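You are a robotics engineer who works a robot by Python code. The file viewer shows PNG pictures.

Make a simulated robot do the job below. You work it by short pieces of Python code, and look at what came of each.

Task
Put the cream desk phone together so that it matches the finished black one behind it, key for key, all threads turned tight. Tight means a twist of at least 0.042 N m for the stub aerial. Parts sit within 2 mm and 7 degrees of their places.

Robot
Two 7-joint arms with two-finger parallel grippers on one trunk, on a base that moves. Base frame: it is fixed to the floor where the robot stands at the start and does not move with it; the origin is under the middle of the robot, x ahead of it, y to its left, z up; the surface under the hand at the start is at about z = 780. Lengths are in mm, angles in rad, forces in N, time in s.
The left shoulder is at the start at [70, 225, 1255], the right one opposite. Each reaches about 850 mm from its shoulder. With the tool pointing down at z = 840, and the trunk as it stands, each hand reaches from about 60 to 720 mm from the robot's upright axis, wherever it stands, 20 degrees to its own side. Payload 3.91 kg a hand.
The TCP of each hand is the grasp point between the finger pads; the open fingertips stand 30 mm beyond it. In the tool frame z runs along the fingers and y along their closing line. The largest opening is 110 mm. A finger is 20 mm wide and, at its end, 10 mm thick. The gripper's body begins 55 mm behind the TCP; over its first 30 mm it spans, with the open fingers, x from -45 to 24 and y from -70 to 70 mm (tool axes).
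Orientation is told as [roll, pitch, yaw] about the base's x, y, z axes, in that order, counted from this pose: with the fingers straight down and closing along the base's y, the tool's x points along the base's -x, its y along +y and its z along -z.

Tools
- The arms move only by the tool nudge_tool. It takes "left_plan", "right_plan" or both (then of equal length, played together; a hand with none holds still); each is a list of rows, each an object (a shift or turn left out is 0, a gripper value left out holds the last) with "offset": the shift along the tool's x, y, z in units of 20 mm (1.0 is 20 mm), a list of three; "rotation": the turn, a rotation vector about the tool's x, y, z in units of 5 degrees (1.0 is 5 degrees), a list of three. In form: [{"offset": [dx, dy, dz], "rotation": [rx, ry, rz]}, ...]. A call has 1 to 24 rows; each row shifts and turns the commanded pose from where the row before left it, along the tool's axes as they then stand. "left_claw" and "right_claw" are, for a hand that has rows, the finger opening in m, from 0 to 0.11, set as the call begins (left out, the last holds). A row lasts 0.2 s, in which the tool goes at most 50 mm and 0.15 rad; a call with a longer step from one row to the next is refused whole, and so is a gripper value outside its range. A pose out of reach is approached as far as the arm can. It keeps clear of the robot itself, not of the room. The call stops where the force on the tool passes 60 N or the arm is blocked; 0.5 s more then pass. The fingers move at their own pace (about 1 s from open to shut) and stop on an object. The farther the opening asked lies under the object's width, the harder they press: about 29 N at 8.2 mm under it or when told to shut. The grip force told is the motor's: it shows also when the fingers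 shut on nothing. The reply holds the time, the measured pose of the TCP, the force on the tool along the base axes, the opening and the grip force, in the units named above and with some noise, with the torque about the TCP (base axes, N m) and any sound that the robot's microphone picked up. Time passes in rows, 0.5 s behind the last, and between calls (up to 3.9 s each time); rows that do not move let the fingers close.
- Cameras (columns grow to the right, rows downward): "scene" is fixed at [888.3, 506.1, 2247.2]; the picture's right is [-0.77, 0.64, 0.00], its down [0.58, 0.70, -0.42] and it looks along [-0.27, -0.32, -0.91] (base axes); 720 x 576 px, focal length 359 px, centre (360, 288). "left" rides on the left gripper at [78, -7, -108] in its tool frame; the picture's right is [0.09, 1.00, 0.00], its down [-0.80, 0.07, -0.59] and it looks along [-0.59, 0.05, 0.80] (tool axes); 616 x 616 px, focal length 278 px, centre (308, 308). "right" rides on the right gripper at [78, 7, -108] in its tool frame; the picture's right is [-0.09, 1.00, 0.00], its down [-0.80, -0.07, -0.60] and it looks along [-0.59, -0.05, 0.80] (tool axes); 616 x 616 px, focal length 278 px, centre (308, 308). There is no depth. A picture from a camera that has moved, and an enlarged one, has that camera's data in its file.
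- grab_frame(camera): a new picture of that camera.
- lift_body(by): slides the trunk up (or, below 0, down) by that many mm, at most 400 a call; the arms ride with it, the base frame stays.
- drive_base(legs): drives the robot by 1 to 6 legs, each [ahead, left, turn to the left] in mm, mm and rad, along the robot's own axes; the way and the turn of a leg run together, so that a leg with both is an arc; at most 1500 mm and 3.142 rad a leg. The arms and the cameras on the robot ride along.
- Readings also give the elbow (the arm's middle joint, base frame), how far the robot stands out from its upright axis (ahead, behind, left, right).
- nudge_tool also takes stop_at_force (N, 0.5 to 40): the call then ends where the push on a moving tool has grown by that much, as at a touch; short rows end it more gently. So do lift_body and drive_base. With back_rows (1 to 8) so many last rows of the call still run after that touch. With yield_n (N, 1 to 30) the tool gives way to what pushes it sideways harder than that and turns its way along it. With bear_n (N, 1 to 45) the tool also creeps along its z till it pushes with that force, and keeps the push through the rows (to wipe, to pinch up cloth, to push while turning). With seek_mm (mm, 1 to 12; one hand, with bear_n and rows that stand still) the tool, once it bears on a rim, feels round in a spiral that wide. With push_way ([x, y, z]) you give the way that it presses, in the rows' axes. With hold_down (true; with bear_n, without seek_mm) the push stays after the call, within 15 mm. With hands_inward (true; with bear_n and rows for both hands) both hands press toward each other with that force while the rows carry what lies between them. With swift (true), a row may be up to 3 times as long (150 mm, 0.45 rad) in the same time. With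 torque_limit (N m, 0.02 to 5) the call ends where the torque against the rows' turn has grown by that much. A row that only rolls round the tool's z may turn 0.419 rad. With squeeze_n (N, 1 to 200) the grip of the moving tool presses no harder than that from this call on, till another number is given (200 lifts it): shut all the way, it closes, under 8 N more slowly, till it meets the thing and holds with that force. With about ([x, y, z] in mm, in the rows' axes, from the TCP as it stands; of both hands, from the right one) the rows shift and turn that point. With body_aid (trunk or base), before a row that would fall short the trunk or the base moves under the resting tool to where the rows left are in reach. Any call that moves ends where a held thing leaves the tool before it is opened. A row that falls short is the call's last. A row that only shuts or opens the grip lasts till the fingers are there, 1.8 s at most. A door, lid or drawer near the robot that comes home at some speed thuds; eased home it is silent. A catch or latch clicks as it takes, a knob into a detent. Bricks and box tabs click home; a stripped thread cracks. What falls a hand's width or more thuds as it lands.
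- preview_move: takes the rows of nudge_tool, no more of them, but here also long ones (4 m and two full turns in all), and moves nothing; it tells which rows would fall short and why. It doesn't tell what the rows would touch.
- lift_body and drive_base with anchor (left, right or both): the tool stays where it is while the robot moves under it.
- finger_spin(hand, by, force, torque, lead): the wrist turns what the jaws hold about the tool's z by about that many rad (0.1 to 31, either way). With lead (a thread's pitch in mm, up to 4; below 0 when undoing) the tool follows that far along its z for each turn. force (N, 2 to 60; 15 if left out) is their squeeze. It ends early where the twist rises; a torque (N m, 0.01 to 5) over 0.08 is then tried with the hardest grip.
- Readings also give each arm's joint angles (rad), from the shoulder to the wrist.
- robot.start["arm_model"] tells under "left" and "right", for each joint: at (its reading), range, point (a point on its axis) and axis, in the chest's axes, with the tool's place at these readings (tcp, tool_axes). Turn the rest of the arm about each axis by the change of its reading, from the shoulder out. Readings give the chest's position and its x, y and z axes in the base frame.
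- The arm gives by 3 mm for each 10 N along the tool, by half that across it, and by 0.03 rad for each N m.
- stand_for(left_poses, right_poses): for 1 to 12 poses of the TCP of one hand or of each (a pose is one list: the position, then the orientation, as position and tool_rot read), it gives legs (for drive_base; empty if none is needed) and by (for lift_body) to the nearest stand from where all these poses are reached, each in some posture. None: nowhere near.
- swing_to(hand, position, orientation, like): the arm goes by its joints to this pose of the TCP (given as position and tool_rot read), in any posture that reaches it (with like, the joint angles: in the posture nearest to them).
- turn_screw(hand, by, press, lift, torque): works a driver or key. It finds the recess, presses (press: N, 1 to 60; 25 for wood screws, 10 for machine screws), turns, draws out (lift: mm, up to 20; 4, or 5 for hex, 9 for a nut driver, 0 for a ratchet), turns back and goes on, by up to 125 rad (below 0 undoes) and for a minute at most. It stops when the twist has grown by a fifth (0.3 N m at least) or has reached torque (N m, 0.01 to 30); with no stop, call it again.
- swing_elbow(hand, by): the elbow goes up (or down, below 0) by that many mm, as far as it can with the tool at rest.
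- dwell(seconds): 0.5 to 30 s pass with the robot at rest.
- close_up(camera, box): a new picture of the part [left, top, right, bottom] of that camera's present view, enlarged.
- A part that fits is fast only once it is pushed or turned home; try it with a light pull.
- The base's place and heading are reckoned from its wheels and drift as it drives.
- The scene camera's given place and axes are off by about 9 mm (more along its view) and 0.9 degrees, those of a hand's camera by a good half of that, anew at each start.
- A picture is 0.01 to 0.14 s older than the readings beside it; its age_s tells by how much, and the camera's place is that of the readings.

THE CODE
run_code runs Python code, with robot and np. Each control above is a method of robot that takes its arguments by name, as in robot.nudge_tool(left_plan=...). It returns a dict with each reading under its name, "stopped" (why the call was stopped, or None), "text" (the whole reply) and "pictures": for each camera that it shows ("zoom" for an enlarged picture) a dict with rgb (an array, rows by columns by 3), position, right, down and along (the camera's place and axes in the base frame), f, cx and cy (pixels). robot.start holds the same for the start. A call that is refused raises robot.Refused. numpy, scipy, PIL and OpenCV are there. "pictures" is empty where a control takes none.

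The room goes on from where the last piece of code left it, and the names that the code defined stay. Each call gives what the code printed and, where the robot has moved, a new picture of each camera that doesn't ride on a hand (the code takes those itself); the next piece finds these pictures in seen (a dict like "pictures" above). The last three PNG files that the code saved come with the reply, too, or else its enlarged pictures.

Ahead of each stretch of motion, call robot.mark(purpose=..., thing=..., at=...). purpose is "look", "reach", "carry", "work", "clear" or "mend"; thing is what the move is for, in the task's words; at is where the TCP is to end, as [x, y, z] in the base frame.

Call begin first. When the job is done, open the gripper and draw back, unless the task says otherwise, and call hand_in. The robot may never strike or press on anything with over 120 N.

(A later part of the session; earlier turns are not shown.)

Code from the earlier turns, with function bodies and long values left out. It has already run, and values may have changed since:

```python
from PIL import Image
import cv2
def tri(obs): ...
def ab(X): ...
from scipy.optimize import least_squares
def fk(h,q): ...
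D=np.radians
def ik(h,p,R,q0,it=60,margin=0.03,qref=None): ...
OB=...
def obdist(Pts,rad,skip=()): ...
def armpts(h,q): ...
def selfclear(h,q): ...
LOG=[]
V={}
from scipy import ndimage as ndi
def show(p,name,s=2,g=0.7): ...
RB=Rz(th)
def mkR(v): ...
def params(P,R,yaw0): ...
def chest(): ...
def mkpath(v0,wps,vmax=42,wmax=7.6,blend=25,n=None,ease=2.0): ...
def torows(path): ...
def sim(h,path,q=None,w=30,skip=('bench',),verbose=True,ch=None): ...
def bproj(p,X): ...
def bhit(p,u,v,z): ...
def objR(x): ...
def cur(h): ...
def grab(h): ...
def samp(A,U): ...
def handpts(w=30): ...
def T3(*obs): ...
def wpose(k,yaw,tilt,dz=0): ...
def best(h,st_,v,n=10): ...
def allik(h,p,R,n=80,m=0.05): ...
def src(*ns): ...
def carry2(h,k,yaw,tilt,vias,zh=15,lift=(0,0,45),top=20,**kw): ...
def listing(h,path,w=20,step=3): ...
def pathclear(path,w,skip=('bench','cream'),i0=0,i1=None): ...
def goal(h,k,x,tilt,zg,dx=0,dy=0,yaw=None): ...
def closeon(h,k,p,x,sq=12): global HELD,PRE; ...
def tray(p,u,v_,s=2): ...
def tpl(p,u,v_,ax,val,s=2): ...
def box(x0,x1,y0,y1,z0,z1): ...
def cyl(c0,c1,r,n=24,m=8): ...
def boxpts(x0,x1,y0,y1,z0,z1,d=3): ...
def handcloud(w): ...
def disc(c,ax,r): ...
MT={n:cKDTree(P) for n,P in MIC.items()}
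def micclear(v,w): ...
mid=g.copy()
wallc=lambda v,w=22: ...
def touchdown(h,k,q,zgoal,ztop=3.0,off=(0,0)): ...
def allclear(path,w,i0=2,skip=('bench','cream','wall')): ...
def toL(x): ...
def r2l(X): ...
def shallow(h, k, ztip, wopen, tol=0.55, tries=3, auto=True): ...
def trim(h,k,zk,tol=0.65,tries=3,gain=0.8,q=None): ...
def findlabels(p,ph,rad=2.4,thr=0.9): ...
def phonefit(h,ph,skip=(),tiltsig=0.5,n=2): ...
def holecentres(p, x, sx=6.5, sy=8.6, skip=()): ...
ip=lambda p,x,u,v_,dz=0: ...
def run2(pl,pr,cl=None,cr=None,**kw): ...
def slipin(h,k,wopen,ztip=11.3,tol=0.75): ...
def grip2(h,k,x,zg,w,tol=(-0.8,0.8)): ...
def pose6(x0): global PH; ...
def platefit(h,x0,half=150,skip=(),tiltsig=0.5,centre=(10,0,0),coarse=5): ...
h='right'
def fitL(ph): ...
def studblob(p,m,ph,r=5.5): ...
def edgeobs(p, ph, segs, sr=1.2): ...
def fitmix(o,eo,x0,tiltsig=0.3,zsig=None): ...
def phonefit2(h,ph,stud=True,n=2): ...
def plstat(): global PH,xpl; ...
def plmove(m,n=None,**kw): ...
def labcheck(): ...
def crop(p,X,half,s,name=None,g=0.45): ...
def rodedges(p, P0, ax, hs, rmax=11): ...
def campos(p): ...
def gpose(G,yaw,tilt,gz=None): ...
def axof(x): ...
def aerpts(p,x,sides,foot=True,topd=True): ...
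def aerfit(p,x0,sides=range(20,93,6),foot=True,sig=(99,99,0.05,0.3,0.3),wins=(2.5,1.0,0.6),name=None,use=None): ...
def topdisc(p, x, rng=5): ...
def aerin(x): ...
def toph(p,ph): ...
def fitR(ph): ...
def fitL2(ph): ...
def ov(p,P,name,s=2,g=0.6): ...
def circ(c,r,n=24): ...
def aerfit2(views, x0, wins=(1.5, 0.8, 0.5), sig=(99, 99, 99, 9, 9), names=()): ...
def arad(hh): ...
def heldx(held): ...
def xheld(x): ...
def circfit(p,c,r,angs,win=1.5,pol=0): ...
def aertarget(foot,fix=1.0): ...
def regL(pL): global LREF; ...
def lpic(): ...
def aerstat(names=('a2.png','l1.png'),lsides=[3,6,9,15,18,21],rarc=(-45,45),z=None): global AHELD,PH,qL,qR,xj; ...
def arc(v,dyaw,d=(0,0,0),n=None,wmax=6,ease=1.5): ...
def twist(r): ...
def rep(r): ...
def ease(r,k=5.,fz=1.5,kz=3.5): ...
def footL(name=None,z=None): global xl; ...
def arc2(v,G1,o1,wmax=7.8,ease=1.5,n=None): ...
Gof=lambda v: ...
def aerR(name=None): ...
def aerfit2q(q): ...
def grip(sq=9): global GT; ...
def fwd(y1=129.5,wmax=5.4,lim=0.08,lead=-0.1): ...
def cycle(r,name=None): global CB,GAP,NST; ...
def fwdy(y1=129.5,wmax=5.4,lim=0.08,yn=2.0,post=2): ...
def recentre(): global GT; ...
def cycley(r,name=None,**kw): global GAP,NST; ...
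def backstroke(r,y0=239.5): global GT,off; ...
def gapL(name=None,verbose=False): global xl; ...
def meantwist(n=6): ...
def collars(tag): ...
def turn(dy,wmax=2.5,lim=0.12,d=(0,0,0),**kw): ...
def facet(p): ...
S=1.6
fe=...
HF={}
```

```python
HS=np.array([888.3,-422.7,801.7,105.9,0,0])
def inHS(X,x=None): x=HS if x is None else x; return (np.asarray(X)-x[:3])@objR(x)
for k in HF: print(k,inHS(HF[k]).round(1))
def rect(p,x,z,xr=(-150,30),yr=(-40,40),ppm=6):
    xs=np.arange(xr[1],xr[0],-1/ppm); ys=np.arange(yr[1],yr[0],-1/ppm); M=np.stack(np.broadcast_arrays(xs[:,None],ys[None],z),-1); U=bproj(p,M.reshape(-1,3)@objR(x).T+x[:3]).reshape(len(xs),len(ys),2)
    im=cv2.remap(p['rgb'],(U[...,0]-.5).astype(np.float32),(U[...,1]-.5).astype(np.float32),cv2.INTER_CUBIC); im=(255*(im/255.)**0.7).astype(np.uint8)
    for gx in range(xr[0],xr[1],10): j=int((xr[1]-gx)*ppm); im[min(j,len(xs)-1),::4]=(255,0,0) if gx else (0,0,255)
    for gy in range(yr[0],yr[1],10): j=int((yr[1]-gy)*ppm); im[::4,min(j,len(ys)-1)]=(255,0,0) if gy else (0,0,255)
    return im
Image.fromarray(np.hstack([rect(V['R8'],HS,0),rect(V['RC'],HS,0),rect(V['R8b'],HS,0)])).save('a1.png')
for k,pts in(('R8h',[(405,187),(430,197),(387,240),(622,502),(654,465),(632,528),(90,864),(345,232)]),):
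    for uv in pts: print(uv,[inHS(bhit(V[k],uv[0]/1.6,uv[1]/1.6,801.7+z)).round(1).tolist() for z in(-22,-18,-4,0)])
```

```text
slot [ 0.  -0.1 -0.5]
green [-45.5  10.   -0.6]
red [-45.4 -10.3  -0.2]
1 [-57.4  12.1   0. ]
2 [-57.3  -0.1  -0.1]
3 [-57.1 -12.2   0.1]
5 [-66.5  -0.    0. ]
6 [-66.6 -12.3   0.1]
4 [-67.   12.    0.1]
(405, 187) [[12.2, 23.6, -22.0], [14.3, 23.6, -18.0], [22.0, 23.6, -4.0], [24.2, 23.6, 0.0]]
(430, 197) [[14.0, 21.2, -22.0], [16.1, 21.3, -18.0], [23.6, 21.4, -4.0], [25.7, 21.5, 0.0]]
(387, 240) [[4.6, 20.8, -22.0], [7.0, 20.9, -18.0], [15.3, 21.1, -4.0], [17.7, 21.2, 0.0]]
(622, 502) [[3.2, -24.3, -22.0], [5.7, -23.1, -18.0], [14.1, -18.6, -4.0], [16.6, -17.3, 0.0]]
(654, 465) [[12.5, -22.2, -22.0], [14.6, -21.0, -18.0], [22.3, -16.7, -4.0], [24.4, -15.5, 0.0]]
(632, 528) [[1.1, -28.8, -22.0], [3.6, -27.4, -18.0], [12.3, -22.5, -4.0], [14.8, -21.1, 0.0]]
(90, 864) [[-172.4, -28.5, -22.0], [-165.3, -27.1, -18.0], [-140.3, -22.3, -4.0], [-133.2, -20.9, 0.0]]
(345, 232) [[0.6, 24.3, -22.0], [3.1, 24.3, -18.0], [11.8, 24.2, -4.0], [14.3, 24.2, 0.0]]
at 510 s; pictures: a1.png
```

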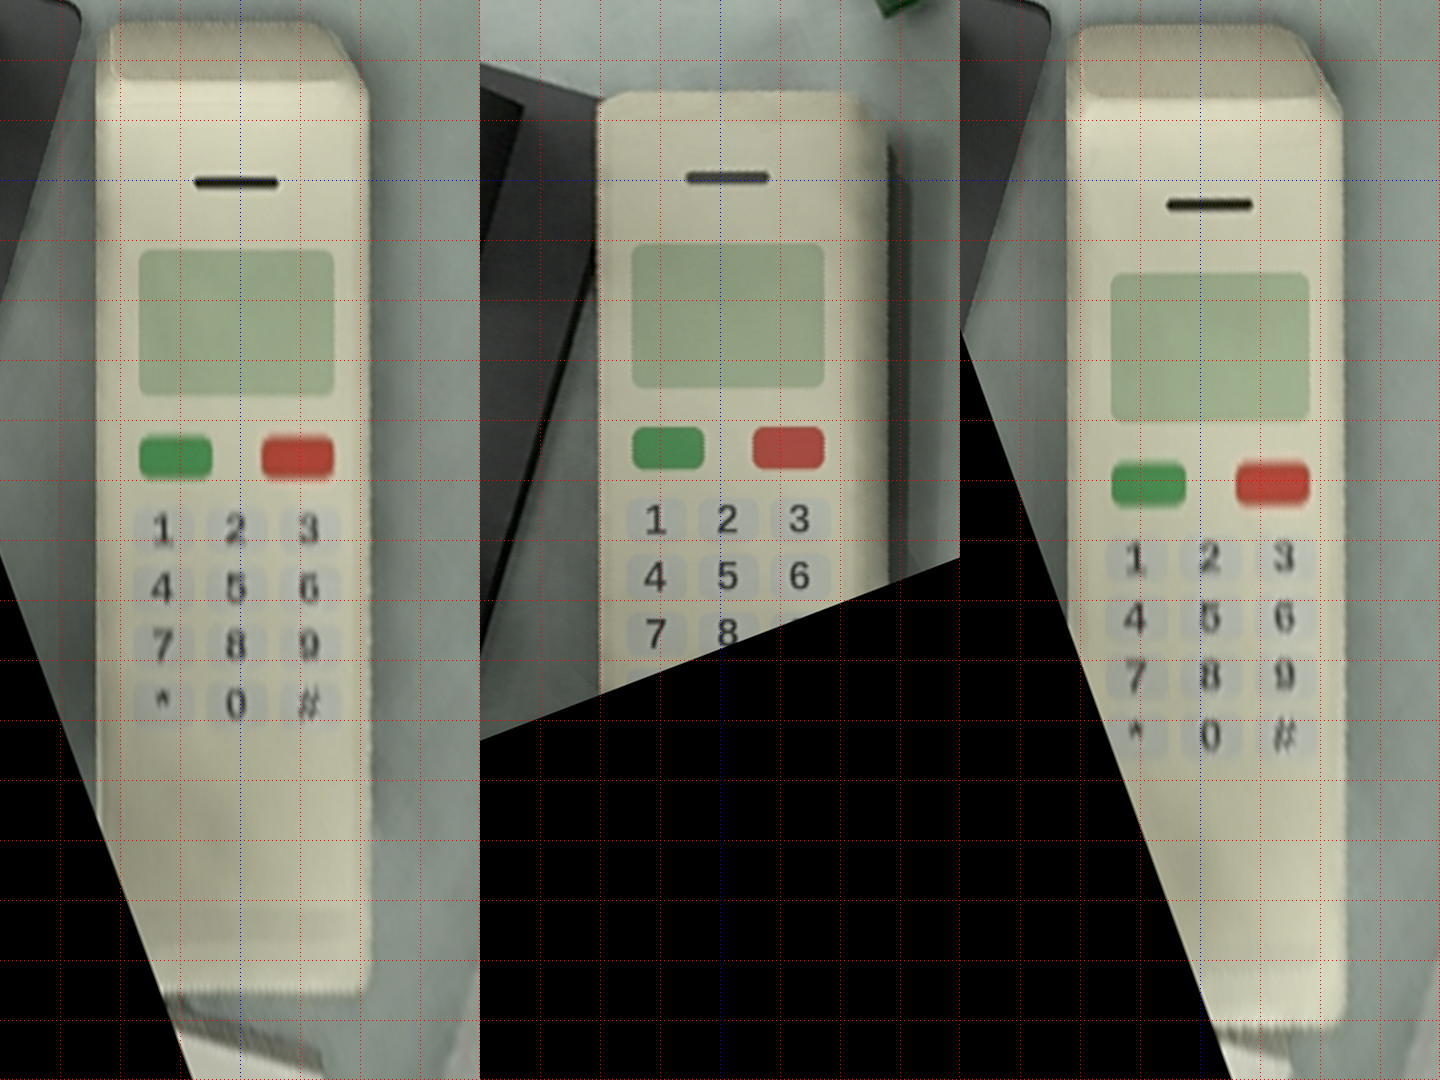

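```python
for n,t in MT.items():
    P=inHS(t.data); print(n,len(P),P.min(0).round(0),P.max(0).round(0))
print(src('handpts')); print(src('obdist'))
def hsgrip(xc,tilt,zlow,x=None):
    # lowest fingertip corner at handset-x xc and height zlow
    x=HS if x is None else x; v=np.r_[0,0,0,x[3],-tilt,0.]; R=mkR(v); c=objR(x)@np.array([xc,0,0.])+x[:3]; c[2]=zlow; v[:3]=c-R@np.array([-10,0,30.]); return v
from scipy.spatial import cKDTree
def boxd(P,b): 
    lo=np.array([b[0],b[2],b[5] if len(b)>5 else 700]); hi=np.array([b[1],b[3],b[4]]); return np.linalg.norm(np.maximum(0,np.maximum(lo-P,P-hi)),axis=1).min()
for tilt in(40,50,58,65):
    for xc in(-10,-20,-30,-40):
        v=hsgrip(xc,tilt,790.5); P=handcloud(57)@mkR(v).T+v[:3]
        print(tilt,xc,micclear(v,57),'wall',wallc(v,57),{k:round(boxd(P,OB[k]),0) for k in('orange','durra','durrapost')})
```

```text
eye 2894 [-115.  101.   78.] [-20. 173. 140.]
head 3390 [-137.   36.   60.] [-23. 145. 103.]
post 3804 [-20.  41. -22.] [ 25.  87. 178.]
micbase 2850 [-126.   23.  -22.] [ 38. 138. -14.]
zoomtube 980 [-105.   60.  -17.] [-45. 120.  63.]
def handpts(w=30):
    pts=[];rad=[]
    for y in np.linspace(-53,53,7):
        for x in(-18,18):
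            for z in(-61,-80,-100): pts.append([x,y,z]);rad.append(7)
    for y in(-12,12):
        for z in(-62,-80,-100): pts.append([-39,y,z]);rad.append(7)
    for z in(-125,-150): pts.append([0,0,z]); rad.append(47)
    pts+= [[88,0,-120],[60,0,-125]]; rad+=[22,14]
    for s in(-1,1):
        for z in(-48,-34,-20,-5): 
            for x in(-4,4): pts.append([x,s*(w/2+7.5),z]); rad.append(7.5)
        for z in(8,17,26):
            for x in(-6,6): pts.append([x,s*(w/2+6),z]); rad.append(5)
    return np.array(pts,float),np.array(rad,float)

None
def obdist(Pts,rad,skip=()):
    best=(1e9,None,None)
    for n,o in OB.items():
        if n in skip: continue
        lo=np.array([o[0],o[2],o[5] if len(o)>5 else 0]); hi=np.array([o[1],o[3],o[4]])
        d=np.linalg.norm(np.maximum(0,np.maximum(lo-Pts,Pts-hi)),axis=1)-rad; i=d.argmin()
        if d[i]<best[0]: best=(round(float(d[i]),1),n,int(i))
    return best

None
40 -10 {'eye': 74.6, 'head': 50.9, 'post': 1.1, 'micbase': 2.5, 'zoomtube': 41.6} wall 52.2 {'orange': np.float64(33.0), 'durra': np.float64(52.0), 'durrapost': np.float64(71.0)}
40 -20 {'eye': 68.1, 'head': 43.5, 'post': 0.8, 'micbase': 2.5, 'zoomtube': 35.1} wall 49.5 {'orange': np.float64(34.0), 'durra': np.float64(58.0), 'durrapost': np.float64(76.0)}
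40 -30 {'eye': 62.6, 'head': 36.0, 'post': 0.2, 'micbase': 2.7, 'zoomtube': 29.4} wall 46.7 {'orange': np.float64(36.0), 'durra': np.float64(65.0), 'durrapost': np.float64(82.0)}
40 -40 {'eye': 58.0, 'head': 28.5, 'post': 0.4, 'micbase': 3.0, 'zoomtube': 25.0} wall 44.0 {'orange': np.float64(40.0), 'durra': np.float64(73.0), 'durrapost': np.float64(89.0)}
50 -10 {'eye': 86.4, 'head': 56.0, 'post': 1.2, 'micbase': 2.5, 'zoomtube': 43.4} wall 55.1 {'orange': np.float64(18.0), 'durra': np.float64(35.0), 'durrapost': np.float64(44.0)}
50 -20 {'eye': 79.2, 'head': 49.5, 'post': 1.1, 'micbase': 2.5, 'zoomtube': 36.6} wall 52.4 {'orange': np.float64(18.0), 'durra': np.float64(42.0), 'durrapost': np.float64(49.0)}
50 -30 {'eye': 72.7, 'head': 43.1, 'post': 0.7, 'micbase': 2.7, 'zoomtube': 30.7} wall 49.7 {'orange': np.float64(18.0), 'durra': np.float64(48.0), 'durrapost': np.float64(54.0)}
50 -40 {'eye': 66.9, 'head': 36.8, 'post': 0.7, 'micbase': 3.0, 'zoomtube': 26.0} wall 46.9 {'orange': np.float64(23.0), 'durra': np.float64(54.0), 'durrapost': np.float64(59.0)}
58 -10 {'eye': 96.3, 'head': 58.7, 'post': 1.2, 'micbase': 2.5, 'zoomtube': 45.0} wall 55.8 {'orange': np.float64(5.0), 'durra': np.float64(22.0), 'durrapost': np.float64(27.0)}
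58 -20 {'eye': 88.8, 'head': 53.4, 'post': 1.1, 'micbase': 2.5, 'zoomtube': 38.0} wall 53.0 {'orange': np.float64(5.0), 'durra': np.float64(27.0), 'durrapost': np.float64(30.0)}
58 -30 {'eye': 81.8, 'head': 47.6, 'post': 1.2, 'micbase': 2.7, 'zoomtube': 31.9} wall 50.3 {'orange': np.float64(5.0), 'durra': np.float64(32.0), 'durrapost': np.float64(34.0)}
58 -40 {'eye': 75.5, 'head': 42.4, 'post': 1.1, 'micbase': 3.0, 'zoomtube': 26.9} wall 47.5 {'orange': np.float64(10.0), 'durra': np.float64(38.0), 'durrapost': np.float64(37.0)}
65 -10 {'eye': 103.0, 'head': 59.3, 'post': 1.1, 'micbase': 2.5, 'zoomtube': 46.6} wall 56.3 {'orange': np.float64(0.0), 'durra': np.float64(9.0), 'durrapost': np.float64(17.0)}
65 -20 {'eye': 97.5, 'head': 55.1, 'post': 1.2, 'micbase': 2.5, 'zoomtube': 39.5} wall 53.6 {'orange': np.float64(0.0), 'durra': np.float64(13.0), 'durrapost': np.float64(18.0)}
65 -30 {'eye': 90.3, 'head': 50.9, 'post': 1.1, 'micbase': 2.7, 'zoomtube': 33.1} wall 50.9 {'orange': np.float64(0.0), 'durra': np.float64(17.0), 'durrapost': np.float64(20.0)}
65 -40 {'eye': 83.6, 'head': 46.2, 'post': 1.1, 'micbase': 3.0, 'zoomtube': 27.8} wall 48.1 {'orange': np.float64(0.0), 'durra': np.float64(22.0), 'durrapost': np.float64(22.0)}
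at 510 s; pictures: none, as the robot has not moved
```

```python
ks=[]
for k,p in V.items():
    if not isinstance(p,dict) or 'rgb' not in p or k.startswith('c'): continue
    try:
        X=np.array([840,-425,810.]); d=(X@RB.T-np.array(p['position']))@np.array(p['along']); uv=bproj(p,X)
        if d>0 and 10<uv[0]<606 and 10<uv[1]<606: ks.append(k); print(k,uv.round(),campos(p).round(),round(p['f']/d,2))
    except Exception as e: pass
def gridcrop(p,box,s,g=0.45):
    x0,y0,x1,y1=box; im=cv2.resize((255*(p['rgb'][y0:y1,x0:x1]/255.)**g).astype(np.uint8),None,fx=s,fy=s,interpolation=cv2.INTER_CUBIC); return im
Image.fromarray(gridcrop(V['RC'],(380,170,616,406),5)).save('a1.png'); Image.fromarray(gridcrop(V['R8'],(0,0,236,236),5)).save('a2.png'); Image.fromarray(gridcrop(V['Rg1'],(0,120,236,356),5)).save('a3.png')
```

```text
R1a [351. 383.] [ 582. -147. 1288.] 1.1
L2 [346. 491.] [727.  81. 991.] 0.61
L6 [262. 555.] [907. 356. 967.] 0.47
R3a [487. 269.] [ 583. -148. 1289.] 1.35
R4 [193. 234.] [ 572. -173. 1255.] 0.54
R4m [385. 247.] [ 572. -173. 1255.] 1.5
Rg1 [150. 232.] [ 682. -370. 1050.] 1.12
Rg1z [355. 407.] [ 682. -370. 1050.] 2.66
R9 [463. 409.] [ 594. -473.  949.] 1.16
Rg2 [117. 188.] [ 691. -359. 1044.] 1.25
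R7 [325. 346.] [ 616. -462.  908.] 1.14
R8 [55. 89.] [ 840. -339.  929.] 2.96
R8h [44. 33.] [ 840. -339.  929.] 6.5
R_8 [346. 478.] [865. 396. 952.] 0.39
RC [453. 260.] [ 947. -433.  949.] 1.81
RC2 [477. 285.] [ 950. -433.  925.] 2.05
R_C [338. 550.] [898. 322. 970.] 0.48
L_0 [305. 554.] [828. 367. 969.] 0.46
L9 [331. 366.] [ 860.  682. 1072.] 0.25
at 510 s; pictures: a1.png, a2.png, a3.png
```

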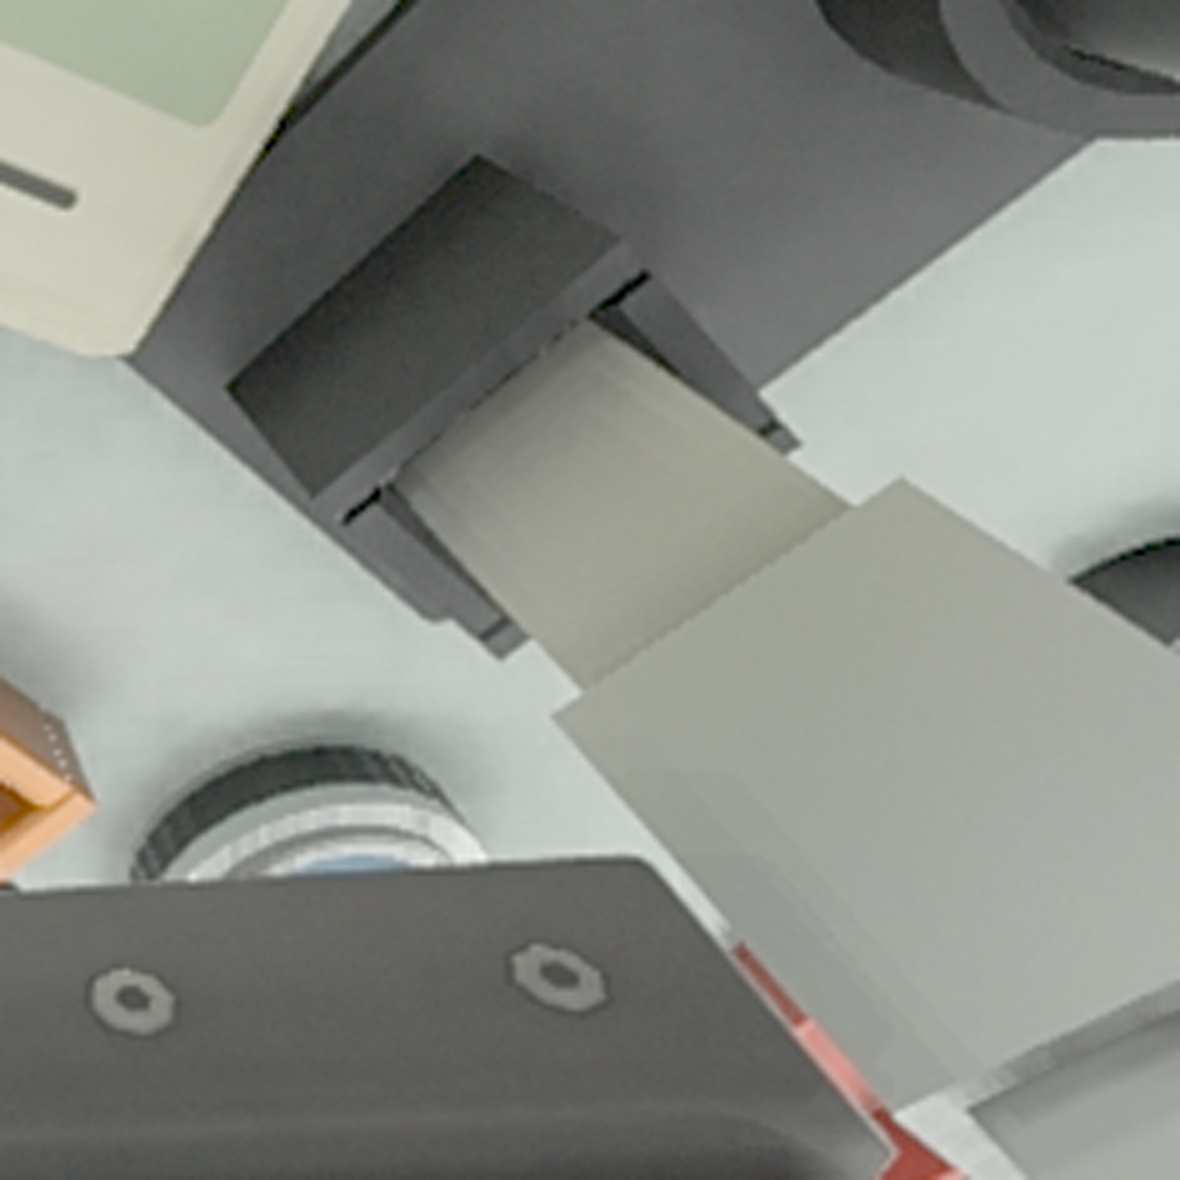

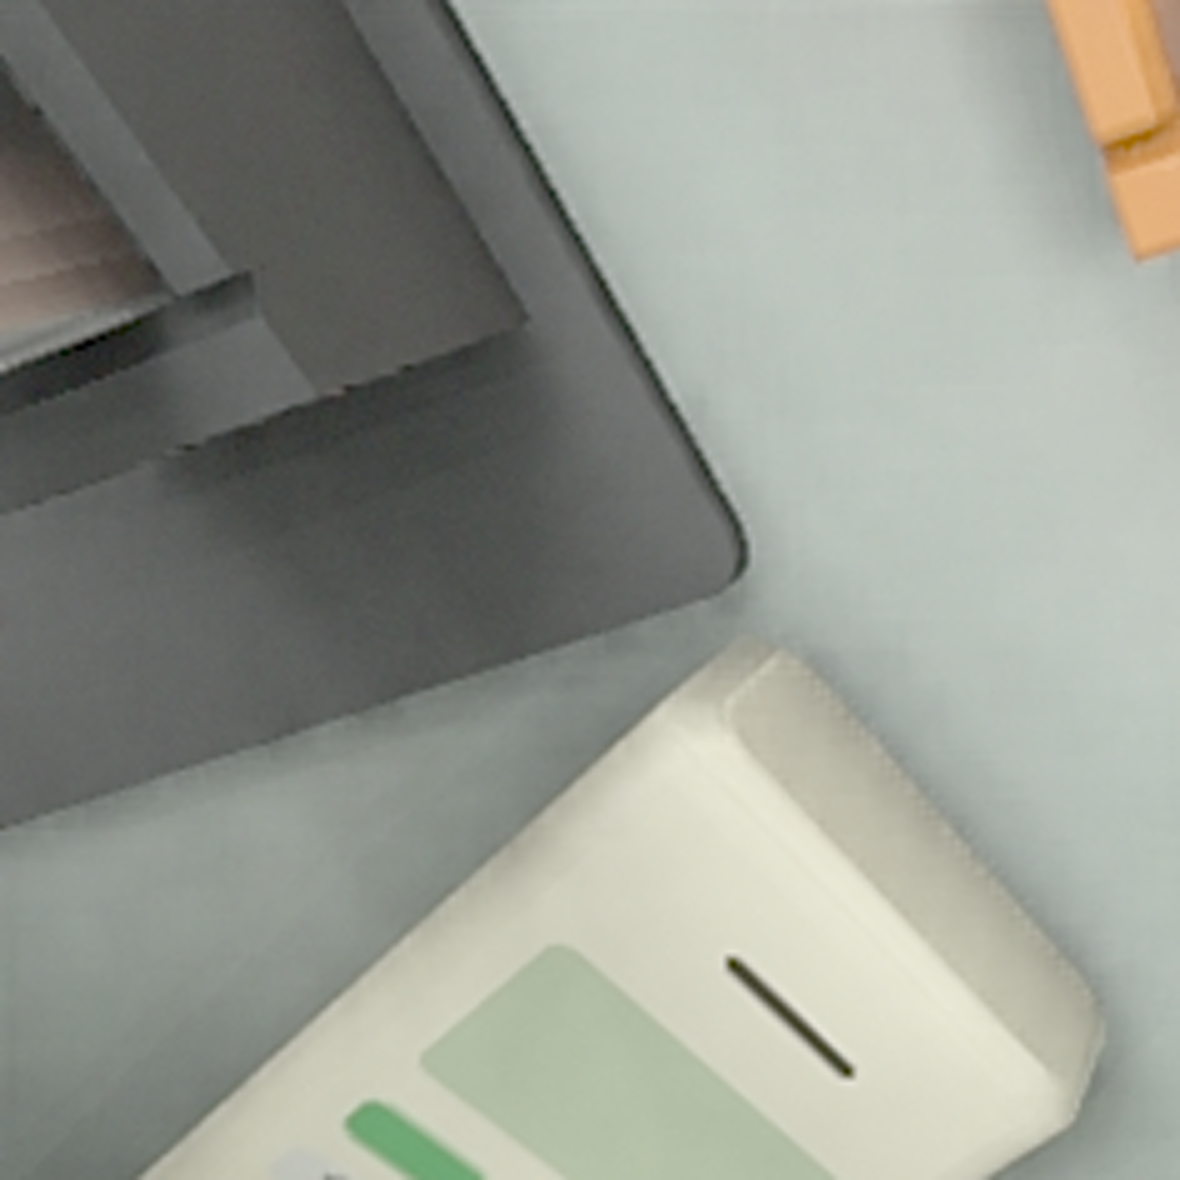

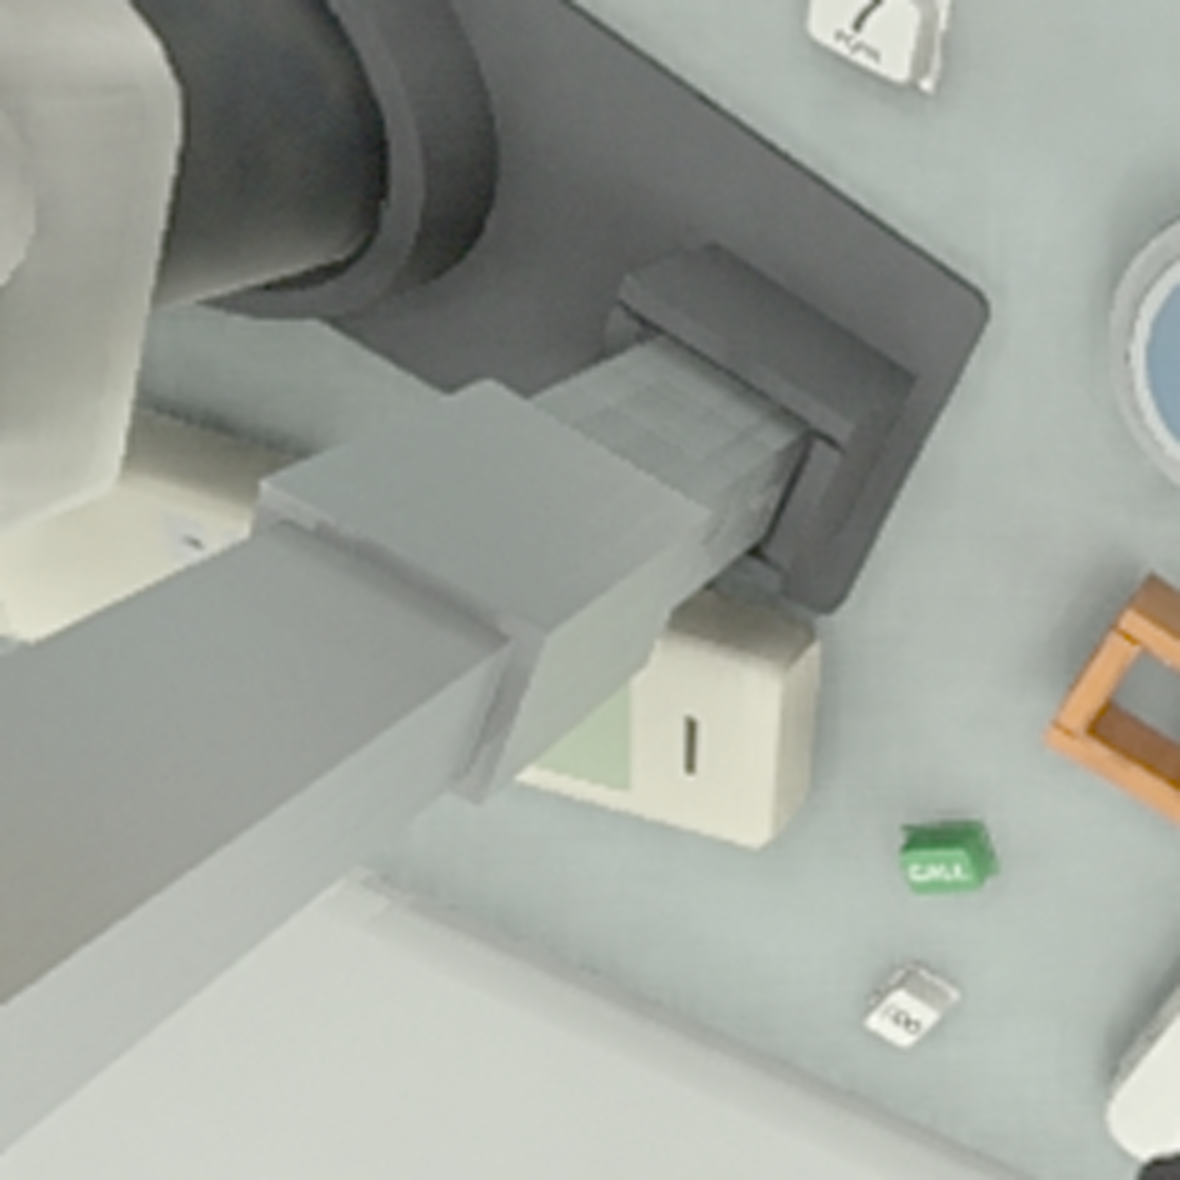

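```python
rc=lambda u,v:(V['RC'],380+u/5,170+v/5); r8=lambda u,v:(V['R8'],u/5,v/5); rg=lambda u,v:(V['Rg1'],u/5,120+v/5)
def T(*o): X,e=tri(list(o)); X=X@RB; print(X.round(1),e,'HS',inHS(X).round(1)); return X
s0=T(rc(228,386),r8(527,318)); s1=T(rc(313,497),r8(318,393)); s2=T(rc(500,660),rg(857,425)); s3=T(rc(800,445),rg(622,283)); sl=T(rc(895,1112),rg(483,802))
def Hh(o,z): X=bhit(*o,z); print('  ',X.round(1),'HS',inHS(X).round(1)); return X
print('socket top'); [Hh(rc(*uv),s1[2]) for uv in((313,497),(622,238),(500,660),(800,445),(395,487),(590,318))]
print('sleeve top'); [Hh(rg(*uv),sl[2]) for uv in((262,483),(548,632),(483,802),(510,640),(285,525))]
for z in(835,840,845,850): print('sleeve bottom',z); [Hh(rc(*uv),z) for uv in((553,716),(902,478))]
print('base'); [Hh(r8(*uv),z) for uv in((735,570),(0,828)) for z in(s0[2],)]; Hh(r8(748,550),779.8)
```

```text
[ 839.1 -418.7  780.7] [0.9, 0.9] HS [ 17.3  46.2 -21. ]
[ 839.2 -418.5  810.3] [1.1, 1.1] HS [17.5 46.   8.6]
[ 804.8 -417.8  812. ] [0.2, 0.2] HS [27.6 79.  10.3]
[ 805.2 -454.4  813.1] [0.7, 0.7] HS [-7.7 88.6 11.4]
[ 838.  -421.9  894. ] [0.4, 0.4] HS [14.6 48.2 92.3]
socket top
   [ 840.3 -417.9  810.3] HS [17.8 44.8  8.6]
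   [ 839.9 -454.8  810.3] HS [-17.6  55.4   8.6]
   [ 803.1 -417.4  810.3] HS [28.4 80.5  8.6]
   [ 802.6 -454.1  810.3] HS [-6.7 91.   8.6]
   [ 834.  -424.2  810.3] HS [13.5 52.6  8.6]
   [ 834.7 -448.3  810.3] HS [-9.9 58.5  8.6]
sleeve top
   [ 808.6 -452.   894. ] HS [-6.4 84.7 92.3]
   [ 808.2 -421.9  894. ] HS [22.7 76.8 92.3]
   [ 838.  -422.3  894. ] HS [14.2 48.3 92.3]
   [ 812.  -425.2  894. ] HS [18.5 74.1 92.3]
   [ 812.4 -449.1  894. ] HS [-4.7 80.2 92.3]
sleeve bottom 835
   [ 817.9 -419.4  835. ] HS [22.4 66.8 33.3]
   [ 817.5 -454.3  835. ] HS [-11.   76.8  33.3]
sleeve bottom 840
   [ 823.6 -420.   840. ] HS [20.3 61.5 38.3]
   [ 823.2 -453.4  840. ] HS [-11.7  71.   38.3]
sleeve bottom 845
   [ 829.3 -420.6  845. ] HS [18.2 56.2 43.3]
   [ 828.9 -452.5  845. ] HS [-12.3  65.3  43.3]
sleeve bottom 850
   [ 835.  -421.2  850. ] HS [16.  50.8 48.3]
   [ 834.6 -451.5  850. ] HS [-13.   59.5  48.3]
base
   [ 857.4 -414.9  780.7] HS [ 16.   27.6 -21. ]
   [ 857.4 -500.2  780.7] HS [-66.  51. -21.]
   [ 856.5 -413.2  779.8] HS [ 17.8  28.  -21.9]
at 510 s; pictures: none, as the robot has not moved
```

```python
def boxsurf(a0,a1,b0,b1,z0,z1,st=2.):
    A=np.linspace(a0,a1,int((a1-a0)/st)+2); B=np.linspace(b0,b1,int((b1-b0)/st)+2); Z=np.linspace(z0,z1,int((z1-z0)/st)+2); g=np.stack(np.meshgrid(A,B,Z,indexing='ij'),-1); m=np.ones(g.shape[:3],bool); m[1:-1,1:-1,1:-1]=False; return g[m]
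MT['post']=cKDTree(np.vstack([boxsurf(803,840,-455,-418,780,811),boxsurf(809.5,834,-448.5,-424,811,995),boxsurf(808,838,-452,-422,852,894)]))
MT['micbase']=cKDTree(boxsurf(786,857.5,-556,-413,780,785))
OB['micpost']=(808,838,-452,-422,995); OB['micbase']=(786,858,-556,-413,785); OB['aerial']=(944,958,224,238,914)
def densehand(w): 
    P=[boxsurf(-22.5,22.5,-54.5,54.5,-69,-55,3),boxsurf(-24,24,-55,55,-102,-69,3),handcloud(w)]
    for s in(-1,1): P+=[boxsurf(-10,10,*sorted((s*w/2,s*(w/2+10.8))),3,30,3),boxsurf(-10,10,*sorted((s*w/2,s*(w/2+14.8))),-55,3,3)]
    return np.vstack(P)
def clr(v,w,extra=None):
    P=densehand(w); P=P if extra is None else np.vstack([P,extra]); P=P@mkR(v).T+v[:3]; o={n:round(float(t.query(P)[0].min()),1) for n,t in MT.items() if n in('post','head','micbase')}
    o.update({k:round(float(boxd(P,OB[k])),0) for k in('orange','durra','durrapost','aerial')}); o['wall']=round(987.5-P[:,0].max()); return o
for t_,xc in((52,-21),(52,-25),(55,-25),(50,-18)): print(t_,xc,clr(hsgrip(xc,t_,787.5),57))
HT_,XC=52,-21; gp=hsgrip(XC,HT_,787.5); zt=mkR(gp)[:,2]; hov=gp.copy(); hov[:3]+=-38*zt+[0,0,14]; print(gp.round(1),hov.round(1),clr(hov,57))
v0=cur(h); rad=np.r_[np.cos(D(v0[3])),np.sin(D(v0[3])),0]; v1=v0.copy(); v1[:3]+=48*rad+[0,0,18]
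p1=mkpath(v0,[v1],vmax=30); o=sim(h,p1,w=22,skip=('bench','cream','aerial','wall'))
p2=mkpath(v1,[[868,235,915,130,-52,0],[865,-100,935,115,-48,0],np.r_[hov[:3]+[-2,60,50],hov[3:]],hov],vmax=46); o2=sim(h,p2,q=o[-1][4],w=57,skip=('bench','cream','wall'))
for v,oo in list(zip(p2,o2))[::2]: print(v.round(0),oo[0],oo[1],round(oo[3]),oo[4].round(2),oo[5].round(0),min(clr(v,57).items(),key=lambda a:a[1]))
o3=sim(h,mkpath(hov,[gp]),q=o2[-1][4],w=57)
```

```text
52 -21 {'head': 52.2, 'post': 4.0, 'micbase': 2.7, 'orange': 12.0, 'durra': 37.0, 'durrapost': 43.0, 'aerial': 456.0, 'wall': 52}
52 -25 {'head': 49.7, 'post': 5.0, 'micbase': 2.6, 'orange': 12.0, 'durra': 39.0, 'durrapost': 45.0, 'aerial': 460.0, 'wall': 51}
55 -25 {'head': 51.3, 'post': 4.1, 'micbase': 2.6, 'orange': 7.0, 'durra': 33.0, 'durrapost': 37.0, 'aerial': 454.0, 'wall': 51}
50 -18 {'head': 53.0, 'post': 3.7, 'micbase': 2.5, 'orange': 15.0, 'durra': 38.0, 'durrapost': 46.0, 'aerial': 458.0, 'wall': 53}
[ 889.3 -426.1  813.8  105.9  -52.     0. ] [ 881.1 -397.3  851.2  105.9  -52.     0. ] {'head': 45.6, 'post': 6.0, 'micbase': 39.9, 'orange': 49.0, 'durra': 57.0, 'durrapost': 56.0, 'aerial': 432.0, 'wall': 60}
right: rows 4, ikfail [], arm (66.6, 'cream', 16)@0, hand (35.1, 'cradle', 42)@0, self 59, end q [ 0.76 -0.05 -1.62  1.04  0.46 -2.   -1.23] elbow [ 775.   57. 1111.]
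right: rows 18, ikfail [1, 2, 3, 4, 5, 6, 7, 8], arm (8.6, 'card11', 9)@18, hand (8.8, 'micpost', 75)@18, self 54, end q [-0.8   0.85  0.17  1.63  0.25 -1.18 -1.32] elbow [ 554. -305. 1179.]
[909. 276. 887. 134. -56.   1.] True (81.6, 'driver', 13) 59 [ 0.76 -0.05 -1.62  1.04  0.46 -2.   -1.23] [ 775.   57. 1111.] ('wall', 29)
[885. 252. 904. 132. -54.   0.] False (73.2, 'card11', 5) 62 [ 0.63  0.12 -1.34  1.33 -0.11 -2.   -0.78] [ 770.   -1. 1087.] ('aerial', 19.0)
[867. 171. 919. 127. -51.   0.] False (61.9, 'card11', 5) 100 [ 0.47  0.47 -1.23  1.72 -0.11 -2.   -0.75] [ 758. -116. 1085.] ('aerial', 50.0)
[867.  79. 924. 123. -50.   0.] False (44.9, 'card11', 5) 101 [ 0.26  0.74 -1.05  1.95 -0.11 -2.   -0.75] [ 726. -200. 1104.] ('wall', 72)
[866. -13. 930. 119. -49.   0.] False (31.8, 'card11', 5) 96 [-0.    0.85 -0.76  2.09 -0.17 -2.   -0.75] [ 683. -247. 1120.] ('wall', 73)
[ 866. -105.  934.  115.  -48.    0.] True (63.4, 'card11', 5) 105 [-0.25  1.   -0.54  2.17 -0.   -1.9  -0.88] [ 656. -289. 1159.] ('wall', 74)
[ 871. -196.  921.  111.  -50.    0.] True (64.4, 'card11', 10) 142 [-0.62  1.1  -0.23  2.12  0.23 -1.7  -1.05] [ 625. -319. 1203.] ('durrapost', 32.0)
[ 876. -287.  908.  108.  -51.    0.] True (46.6, 'card11', 10) 191 [-0.87  1.    0.08  1.99  0.33 -1.51 -1.24] [ 579. -323. 1210.] ('durrapost', 44.0)
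[ 880. -368.  876.  106.  -52.    0.] True (21.2, 'card11', 9) 205 [-0.86  0.88  0.19  1.77  0.28 -1.29 -1.32] [ 552. -311. 1189.] ('post', 19.5)
[ 881. -397.  851.  106.  -52.    0.] True (8.6, 'card11', 9) 201 [-0.8   0.85  0.17  1.63  0.25 -1.18 -1.32] [ 554. -305. 1179.] ('post', 6.0)
right: rows 4, ikfail [], arm (0.4, 'card11', 8)@4, hand (-5.0, 'handset', 62)@3, self 198, end q [-0.67  0.84  0.07  1.42  0.22 -1.06 -1.3 ] elbow [ 571. -295. 1159.]
at 510 s; pictures: none, as the robot has not moved
```

```python
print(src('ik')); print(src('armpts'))
Rs,ts=chest(); rng=np.random.default_rng(0); sol=[]
lim=np.array(robot.start['arm_model']['right']['range'])
for i in range(80):
    q0=np.array([-0.67,0.84,0.07,1.42,0.22,-1.06,-1.3])+rng.normal(0,[1,.4,1.2,.1,.6,.3,.6]); q0=np.clip(q0,lim[:,0]+.02,lim[:,1]-.02)
    q,ok=ik(h,Rs.T@(gp[:3]-ts),Rs.T@mkR(gp),q0,margin=0.005)
    if ok: P,rad=armpts(h,q); sol.append((round(q[2],2),q.round(2),(fk(h,q)[2][3]@Rs.T+ts).round(0),obdist(P@Rs.T+ts,rad),round(selfclear(h,q))))
sol.sort(key=lambda a:a[0])
for s in sol[::4]: print(s[1:])
print([(l[1]['t'],l[1]['right_joint angles'],ab(l[1]['right_elbow'])) for l in LOG if 'right_position' in l[1] and (np.array(l[1]['right_position'])@RB)[1]<-330][::4])
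```

```text
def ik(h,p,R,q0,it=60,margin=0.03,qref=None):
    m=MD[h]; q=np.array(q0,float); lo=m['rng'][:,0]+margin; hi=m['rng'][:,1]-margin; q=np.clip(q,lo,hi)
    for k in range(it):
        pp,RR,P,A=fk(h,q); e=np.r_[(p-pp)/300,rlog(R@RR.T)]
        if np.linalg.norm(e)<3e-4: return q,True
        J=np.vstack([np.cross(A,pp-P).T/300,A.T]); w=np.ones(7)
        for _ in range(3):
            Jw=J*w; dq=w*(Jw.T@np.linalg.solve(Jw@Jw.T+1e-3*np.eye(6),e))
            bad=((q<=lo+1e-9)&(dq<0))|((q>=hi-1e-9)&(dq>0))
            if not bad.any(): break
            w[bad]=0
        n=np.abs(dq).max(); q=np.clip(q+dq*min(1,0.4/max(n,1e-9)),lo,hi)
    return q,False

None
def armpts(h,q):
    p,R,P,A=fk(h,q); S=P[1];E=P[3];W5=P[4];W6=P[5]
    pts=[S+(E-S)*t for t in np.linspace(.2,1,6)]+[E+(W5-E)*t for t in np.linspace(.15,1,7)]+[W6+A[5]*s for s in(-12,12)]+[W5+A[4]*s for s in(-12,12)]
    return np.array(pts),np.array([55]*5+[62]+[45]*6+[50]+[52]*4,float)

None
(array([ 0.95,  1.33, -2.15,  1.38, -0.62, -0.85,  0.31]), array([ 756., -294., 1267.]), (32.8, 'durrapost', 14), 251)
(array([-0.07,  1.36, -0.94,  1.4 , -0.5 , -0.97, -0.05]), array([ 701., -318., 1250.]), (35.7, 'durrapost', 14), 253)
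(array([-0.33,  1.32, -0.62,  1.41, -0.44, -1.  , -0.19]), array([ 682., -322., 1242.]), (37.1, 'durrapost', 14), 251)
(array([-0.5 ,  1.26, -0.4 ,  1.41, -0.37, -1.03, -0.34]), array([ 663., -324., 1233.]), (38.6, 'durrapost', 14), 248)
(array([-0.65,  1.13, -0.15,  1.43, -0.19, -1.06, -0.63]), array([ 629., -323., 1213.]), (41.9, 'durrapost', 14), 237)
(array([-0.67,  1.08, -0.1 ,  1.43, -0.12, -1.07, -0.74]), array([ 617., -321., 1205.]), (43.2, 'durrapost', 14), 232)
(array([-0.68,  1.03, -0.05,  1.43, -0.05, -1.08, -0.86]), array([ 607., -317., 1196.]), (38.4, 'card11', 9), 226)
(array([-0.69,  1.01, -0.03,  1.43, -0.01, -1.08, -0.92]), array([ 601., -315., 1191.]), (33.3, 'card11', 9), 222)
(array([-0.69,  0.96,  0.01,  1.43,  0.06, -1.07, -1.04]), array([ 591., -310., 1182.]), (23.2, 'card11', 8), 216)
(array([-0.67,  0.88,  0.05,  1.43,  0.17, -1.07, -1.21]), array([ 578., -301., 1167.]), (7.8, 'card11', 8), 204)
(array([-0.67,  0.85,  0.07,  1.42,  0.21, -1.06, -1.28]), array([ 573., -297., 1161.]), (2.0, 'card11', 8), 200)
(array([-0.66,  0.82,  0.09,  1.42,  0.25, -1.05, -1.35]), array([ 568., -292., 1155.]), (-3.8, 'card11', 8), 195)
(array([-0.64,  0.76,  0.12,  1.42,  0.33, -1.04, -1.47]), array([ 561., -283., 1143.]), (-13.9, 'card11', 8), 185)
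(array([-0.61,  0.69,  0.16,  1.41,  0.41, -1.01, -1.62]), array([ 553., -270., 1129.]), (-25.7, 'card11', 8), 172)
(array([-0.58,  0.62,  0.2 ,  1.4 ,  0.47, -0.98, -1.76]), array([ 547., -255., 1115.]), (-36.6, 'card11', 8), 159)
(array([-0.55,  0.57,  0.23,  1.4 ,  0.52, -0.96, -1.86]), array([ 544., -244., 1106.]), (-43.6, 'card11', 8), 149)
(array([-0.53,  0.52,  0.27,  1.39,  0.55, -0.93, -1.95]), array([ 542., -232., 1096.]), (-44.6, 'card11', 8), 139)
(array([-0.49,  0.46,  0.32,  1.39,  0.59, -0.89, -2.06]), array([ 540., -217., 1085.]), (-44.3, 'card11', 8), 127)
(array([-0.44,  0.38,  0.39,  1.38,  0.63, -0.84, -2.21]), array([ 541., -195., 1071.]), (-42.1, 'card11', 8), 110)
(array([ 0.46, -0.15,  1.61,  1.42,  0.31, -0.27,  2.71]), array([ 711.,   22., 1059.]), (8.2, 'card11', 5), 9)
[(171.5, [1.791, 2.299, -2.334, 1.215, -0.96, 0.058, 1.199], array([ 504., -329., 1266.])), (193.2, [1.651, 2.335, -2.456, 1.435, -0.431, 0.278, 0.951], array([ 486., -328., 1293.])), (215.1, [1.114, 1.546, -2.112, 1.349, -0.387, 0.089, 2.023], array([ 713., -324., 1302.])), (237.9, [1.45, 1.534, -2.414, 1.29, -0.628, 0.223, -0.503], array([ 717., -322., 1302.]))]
at 510 s; pictures: none, as the robot has not moved
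```

```python
hov=gp.copy(); hov[:3]+=-80*zt+[0,0,22]; print(hov.round(1),clr(hov,56))
v1=v0.copy(); v1[:3]+=50*rad+[0,0,22]; v1[4]=-48
p1=mkpath(v0,[v1],vmax=30); o=sim(h,p1,w=22,skip=('bench','cream','aerial','wall')); print([min(clr(v,22).items(),key=lambda a:a[1]) for v in p1])
mid=np.r_[872,-330,925,106,-36,0]
p2=mkpath(v1,[[872,215,925,135,-25,0],[868,-60,940,122,-12,0],mid],vmax=46); o2=sim(h,p2,q=o[-1][4],w=56,skip=('bench','cream','wall'))
for v,oo in list(zip(p2,o2))[::2]: print(v.round(0),oo[0],oo[1],round(oo[3]),oo[4].round(2),oo[5].round(0),min(clr(v,56).items(),key=lambda a:a[1]))
o3=sim(h,mkpath(mid,[hov,gp]),q=o2[-1][4],w=56)
print(robot.preview_move(right_plan=torows(np.vstack([p1,p2[1:]])))['text'])
```

```text
[ 872.  -365.5  885.1  105.9  -52.     0. ] {'head': 72.3, 'post': 17.9, 'micbase': 76.4, 'orange': 61.0, 'durra': 84.0, 'durrapost': 59.0, 'aerial': 409.0, 'wall': 70}
Traceback (most recent call last):
  File "code239", line 2, in <module>
    v1=v0.copy(); v1[:3]+=50*rad+[0,0,22]; v1[4]=-48
                          ~~~~~~^~~~~~~~~
ValueError: operands could not be broadcast together with shapes (17,) (3,)
at 510 s; pictures: none, as the robot has not moved
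```

```python
v0=cur(h); radv=np.r_[np.cos(D(v0[3])),np.sin(D(v0[3])),0]
v1=v0.copy(); v1[:3]+=50*radv+[0,0,22]; v1[4]=-48
p1=mkpath(v0,[v1],vmax=30); o=sim(h,p1,w=22,skip=('bench','cream','aerial','wall')); print([min(clr(v,22).items(),key=lambda a:a[1]) for v in p1])
mid=np.r_[872,-330,925,106,-36,0]
p2=mkpath(v1,[[868,215,925,135,-25,0],[868,-60,940,122,-12,0],mid],vmax=46); o2=sim(h,p2,q=o[-1][4],w=56,skip=('bench','cream','wall'))
for v,oo in list(zip(p2,o2))[::2]: print(v.round(0),oo[0],oo[1],round(oo[3]),oo[4].round(2),oo[5].round(0),min(clr(v,56).items(),key=lambda a:a[1]))
o3=sim(h,mkpath(mid,[hov,gp]),q=o2[-1][4],w=56)
print(robot.preview_move(right_plan=torows(np.vstack([p1,p2[1:]])))['text'])
```

```text
right: rows 4, ikfail [], arm (66.6, 'cream', 16)@0, hand (35.1, 'cradle', 42)@0, self 59, end q [ 0.77 -0.03 -1.62  1.09  0.77 -2.   -1.51] elbow [ 780.   51. 1112.]
[('aerial', 0.0), ('aerial', 0.0), ('aerial', 6.0), ('aerial', 21.0), ('aerial', 26.0)]
right: rows 17, ikfail [], arm (-26.4, 'card11', 8)@17, hand (20.9, 'aerial', 65)@3, self 63, end q [-0.4   0.2   0.49  1.93  1.12 -1.3  -2.99] elbow [ 526. -146. 1052.]
[908. 278. 891. 134. -48.   1.] True (93.4, 'card11', 5) 63 [ 0.77 -0.03 -1.62  1.09  0.77 -2.   -1.51] [ 780.   51. 1112.] ('wall', 32)
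[895. 258. 902. 134. -41.   0.] True (90.4, 'card11', 5) 72 [ 0.7   0.13 -1.47  1.36  0.6  -2.   -1.4 ] [ 783.    2. 1099.] ('aerial', 22.0)
[870. 214. 923. 135. -26.   0.] True (68.3, 'card11', 5) 92 [ 0.54  0.33 -1.28  1.73  0.69 -2.   -1.55] [ 766.  -70. 1082.] ('aerial', 30.0)
[868. 127. 930. 131. -21.   0.] True (45.9, 'card11', 5) 84 [ 0.36  0.58 -1.12  1.97  0.81 -1.98 -1.69] [ 740. -153. 1086.] ('wall', 76)
[868.  35. 935. 126. -16.   0.] True (19.5, 'card11', 5) 84 [ 0.09  0.75 -0.85  2.13  1.04 -1.93 -1.98] [ 693. -218. 1101.] ('wall', 72)
[868. -57. 939. 122. -13.   0.] True (17.6, 'card11', 5) 98 [-0.21  0.8  -0.48  2.17  1.36 -1.94 -2.43] [ 641. -254. 1114.] ('wall', 68)
[ 869. -149.  935.  117.  -20.    0.] True (29.7, 'card11', 8) 121 [-0.45  0.77 -0.19  2.14  1.46 -1.82 -2.62] [ 594. -268. 1123.] ('durrapost', 64.0)
[ 871. -241.  930.  111.  -28.    0.] True (2.3, 'card11', 8) 140 [-0.52  0.54  0.11  2.04  1.46 -1.61 -2.89] [ 544. -232. 1096.] ('durrapost', 37.0)
[ 872. -319.  926.  107.  -35.    0.] True (-24.3, 'card11', 8) 72 [-0.42  0.22  0.45  1.94  1.16 -1.33 -2.99] [ 525. -153. 1055.] ('wall', 67)
right: rows 7, ikfail [], arm (-45.0, 'card11', 8)@3, hand (-5.0, 'handset', 62)@6, self 41, end q [-0.27  0.17  0.63  1.38  0.66 -0.67 -2.59] elbow [ 556. -128. 1040.]
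every row is in reach
at 510 s; pictures: scene
```

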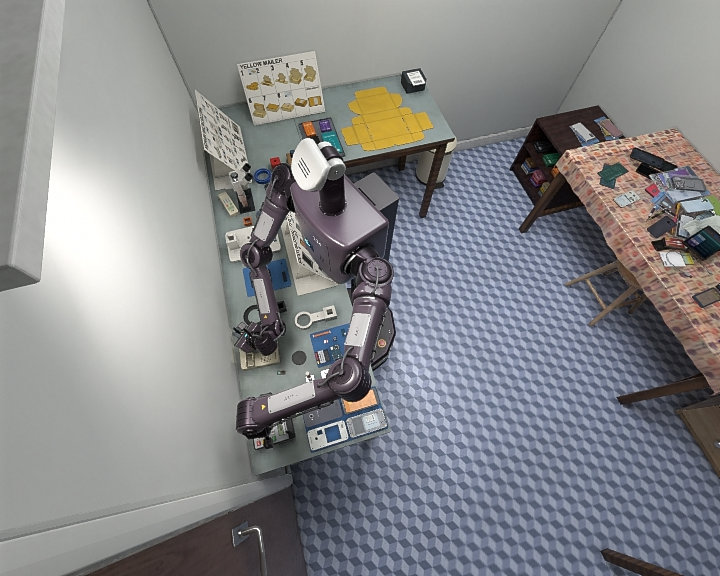

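```python
def swingq(h,v,q,by):
    Rs,ts=chest(); q=np.array(q,float); ez=lambda q:(fk(h,q)[2][3]@Rs.T+ts)[2]; z1=ez(q)+by
    for i in range(400):
        pp,RR,P,A=fk(h,q); J=np.vstack([np.cross(A,pp-P).T/300,A.T]); n=np.linalg.svd(J)[2][-1]; s=np.sign((ez(q+1e-3*n)-ez(q))*by)
        q2,ok=ik(h,Rs.T@(v[:3]-ts),Rs.T@mkR(v),q+0.02*s*n,margin=0.005)
        if not ok or (ez(q2)-ez(q))*np.sign(by)<0.01: break
        q=q2
        if (ez(q)-z1)*by>0: break
    return q,(fk(h,q)[2][3]@Rs.T+ts).round(0)
def tryroute(v1,q,wps,tag):
    p2=mkpath(v1,wps+[mid],vmax=46); o2=sim(h,p2,q=q,w=56,skip=('bench','cream','wall'),verbose=False); o3=sim(h,mkpath(mid,[hov,gp]),q=o2[-1][4],w=56,verbose=False)
    oo=o2+o3; print(tag,'rows',len(p2)-1,'fail',sum(not a[0] for a in oo),'arm',min(a[1] for a in o2),min(a[1] for a in o3),'self',round(min(a[3] for a in oo)),'end',o3[-1][4].round(2),o3[-1][5].round(0),'hand',min(min(clr(v,56).items(),key=lambda a:a[1])[::-1] for v in p2[::2])); return p2,o2,o3
q1=o[-1][4]
tryroute(v1,q1,[[865,215,925,165,-25,0],[860,-60,950,160,0,0],[868,-250,950,125,-5,0]],'A')
tryroute(v1,q1,[[850,215,925,180,-40,0],[850,0,950,195,-25,0],[860,-200,960,150,0,0]],'B')
for by in(80,120,160):
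    qs,e=swingq(h,v1,q1,by); print(by,qs.round(2),e); tryroute(v1,qs,[[868,215,925,135,-25,0],[868,-60,940,122,-12,0]],'swing')
vs=np.r_[872,215,925,135,-25,0]; os_=sim(h,mkpath(v0,[v1,vs]),verbose=False)
for by in(100,140,180):
    qs,e=swingq(h,vs,os_[-1][4],by); print(by,qs.round(2),e); tryroute(vs,qs,[[868,-60,940,122,-12,0]],'swing later')
```

```text
A rows 23 fail 0 arm (-24.9, 'card11', 7) (-45.0, 'card11', 8) self 4 end [-0.47  0.42  0.35  1.38  0.61 -0.87 -2.14] [ 540. -206. 1078.] hand (29.0, 'aerial')
B rows 28 fail 3 arm (-31.2, 'card11', 6) (-18.9, 'card11', 8) self -62 end [-0.63  0.73  0.13  1.41  0.36 -1.03 -1.53] [ 558. -277. 1138.] hand (32, 'wall')
80 [ 0.77 -0.03 -1.62  1.09  0.77 -2.   -1.51] [ 780.   51. 1112.]
swing rows 17 fail 0 arm (-26.4, 'card11', 8) (-45.0, 'card10', 7) self 41 end [-0.27  0.17  0.63  1.38  0.66 -0.67 -2.59] [ 556. -128. 1040.] hand (22.0, 'aerial')
120 [ 0.77 -0.03 -1.62  1.09  0.77 -2.   -1.51] [ 780.   51. 1112.]
swing rows 17 fail 0 arm (-26.4, 'card11', 8) (-45.0, 'card10', 7) self 41 end [-0.27  0.17  0.63  1.38  0.66 -0.67 -2.59] [ 556. -128. 1040.] hand (22.0, 'aerial')
160 [ 0.77 -0.03 -1.62  1.09  0.77 -2.   -1.51] [ 780.   51. 1112.]
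swing rows 17 fail 0 arm (-26.4, 'card11', 8) (-45.0, 'card10', 7) self 41 end [-0.27  0.17  0.63  1.38  0.66 -0.67 -2.59] [ 556. -128. 1040.] hand (22.0, 'aerial')
100 [ 0.55  0.33 -1.28  1.72  0.75 -2.   -1.61] [ 768.  -69. 1083.]
swing later rows 14 fail 0 arm (-26.4, 'card11', 8) (-45.0, 'card10', 7) self 41 end [-0.27  0.17  0.63  1.38  0.66 -0.67 -2.59] [ 556. -128. 1040.] hand (29.0, 'aerial')
140 [ 0.55  0.33 -1.28  1.72  0.75 -2.   -1.61] [ 768.  -69. 1083.]
swing later rows 14 fail 0 arm (-26.4, 'card11', 8) (-45.0, 'card10', 7) self 41 end [-0.27  0.17  0.63  1.38  0.66 -0.67 -2.59] [ 556. -128. 1040.] hand (29.0, 'aerial')
180 [ 0.55  0.33 -1.28  1.72  0.75 -2.   -1.61] [ 768.  -69. 1083.]
swing later rows 14 fail 0 arm (-26.4, 'card11', 8) (-45.0, 'card10', 7) self 41 end [-0.27  0.17  0.63  1.38  0.66 -0.67 -2.59] [ 556. -128. 1040.] hand (29.0, 'aerial')
at 510 s; pictures: none, as the robot has not moved
```

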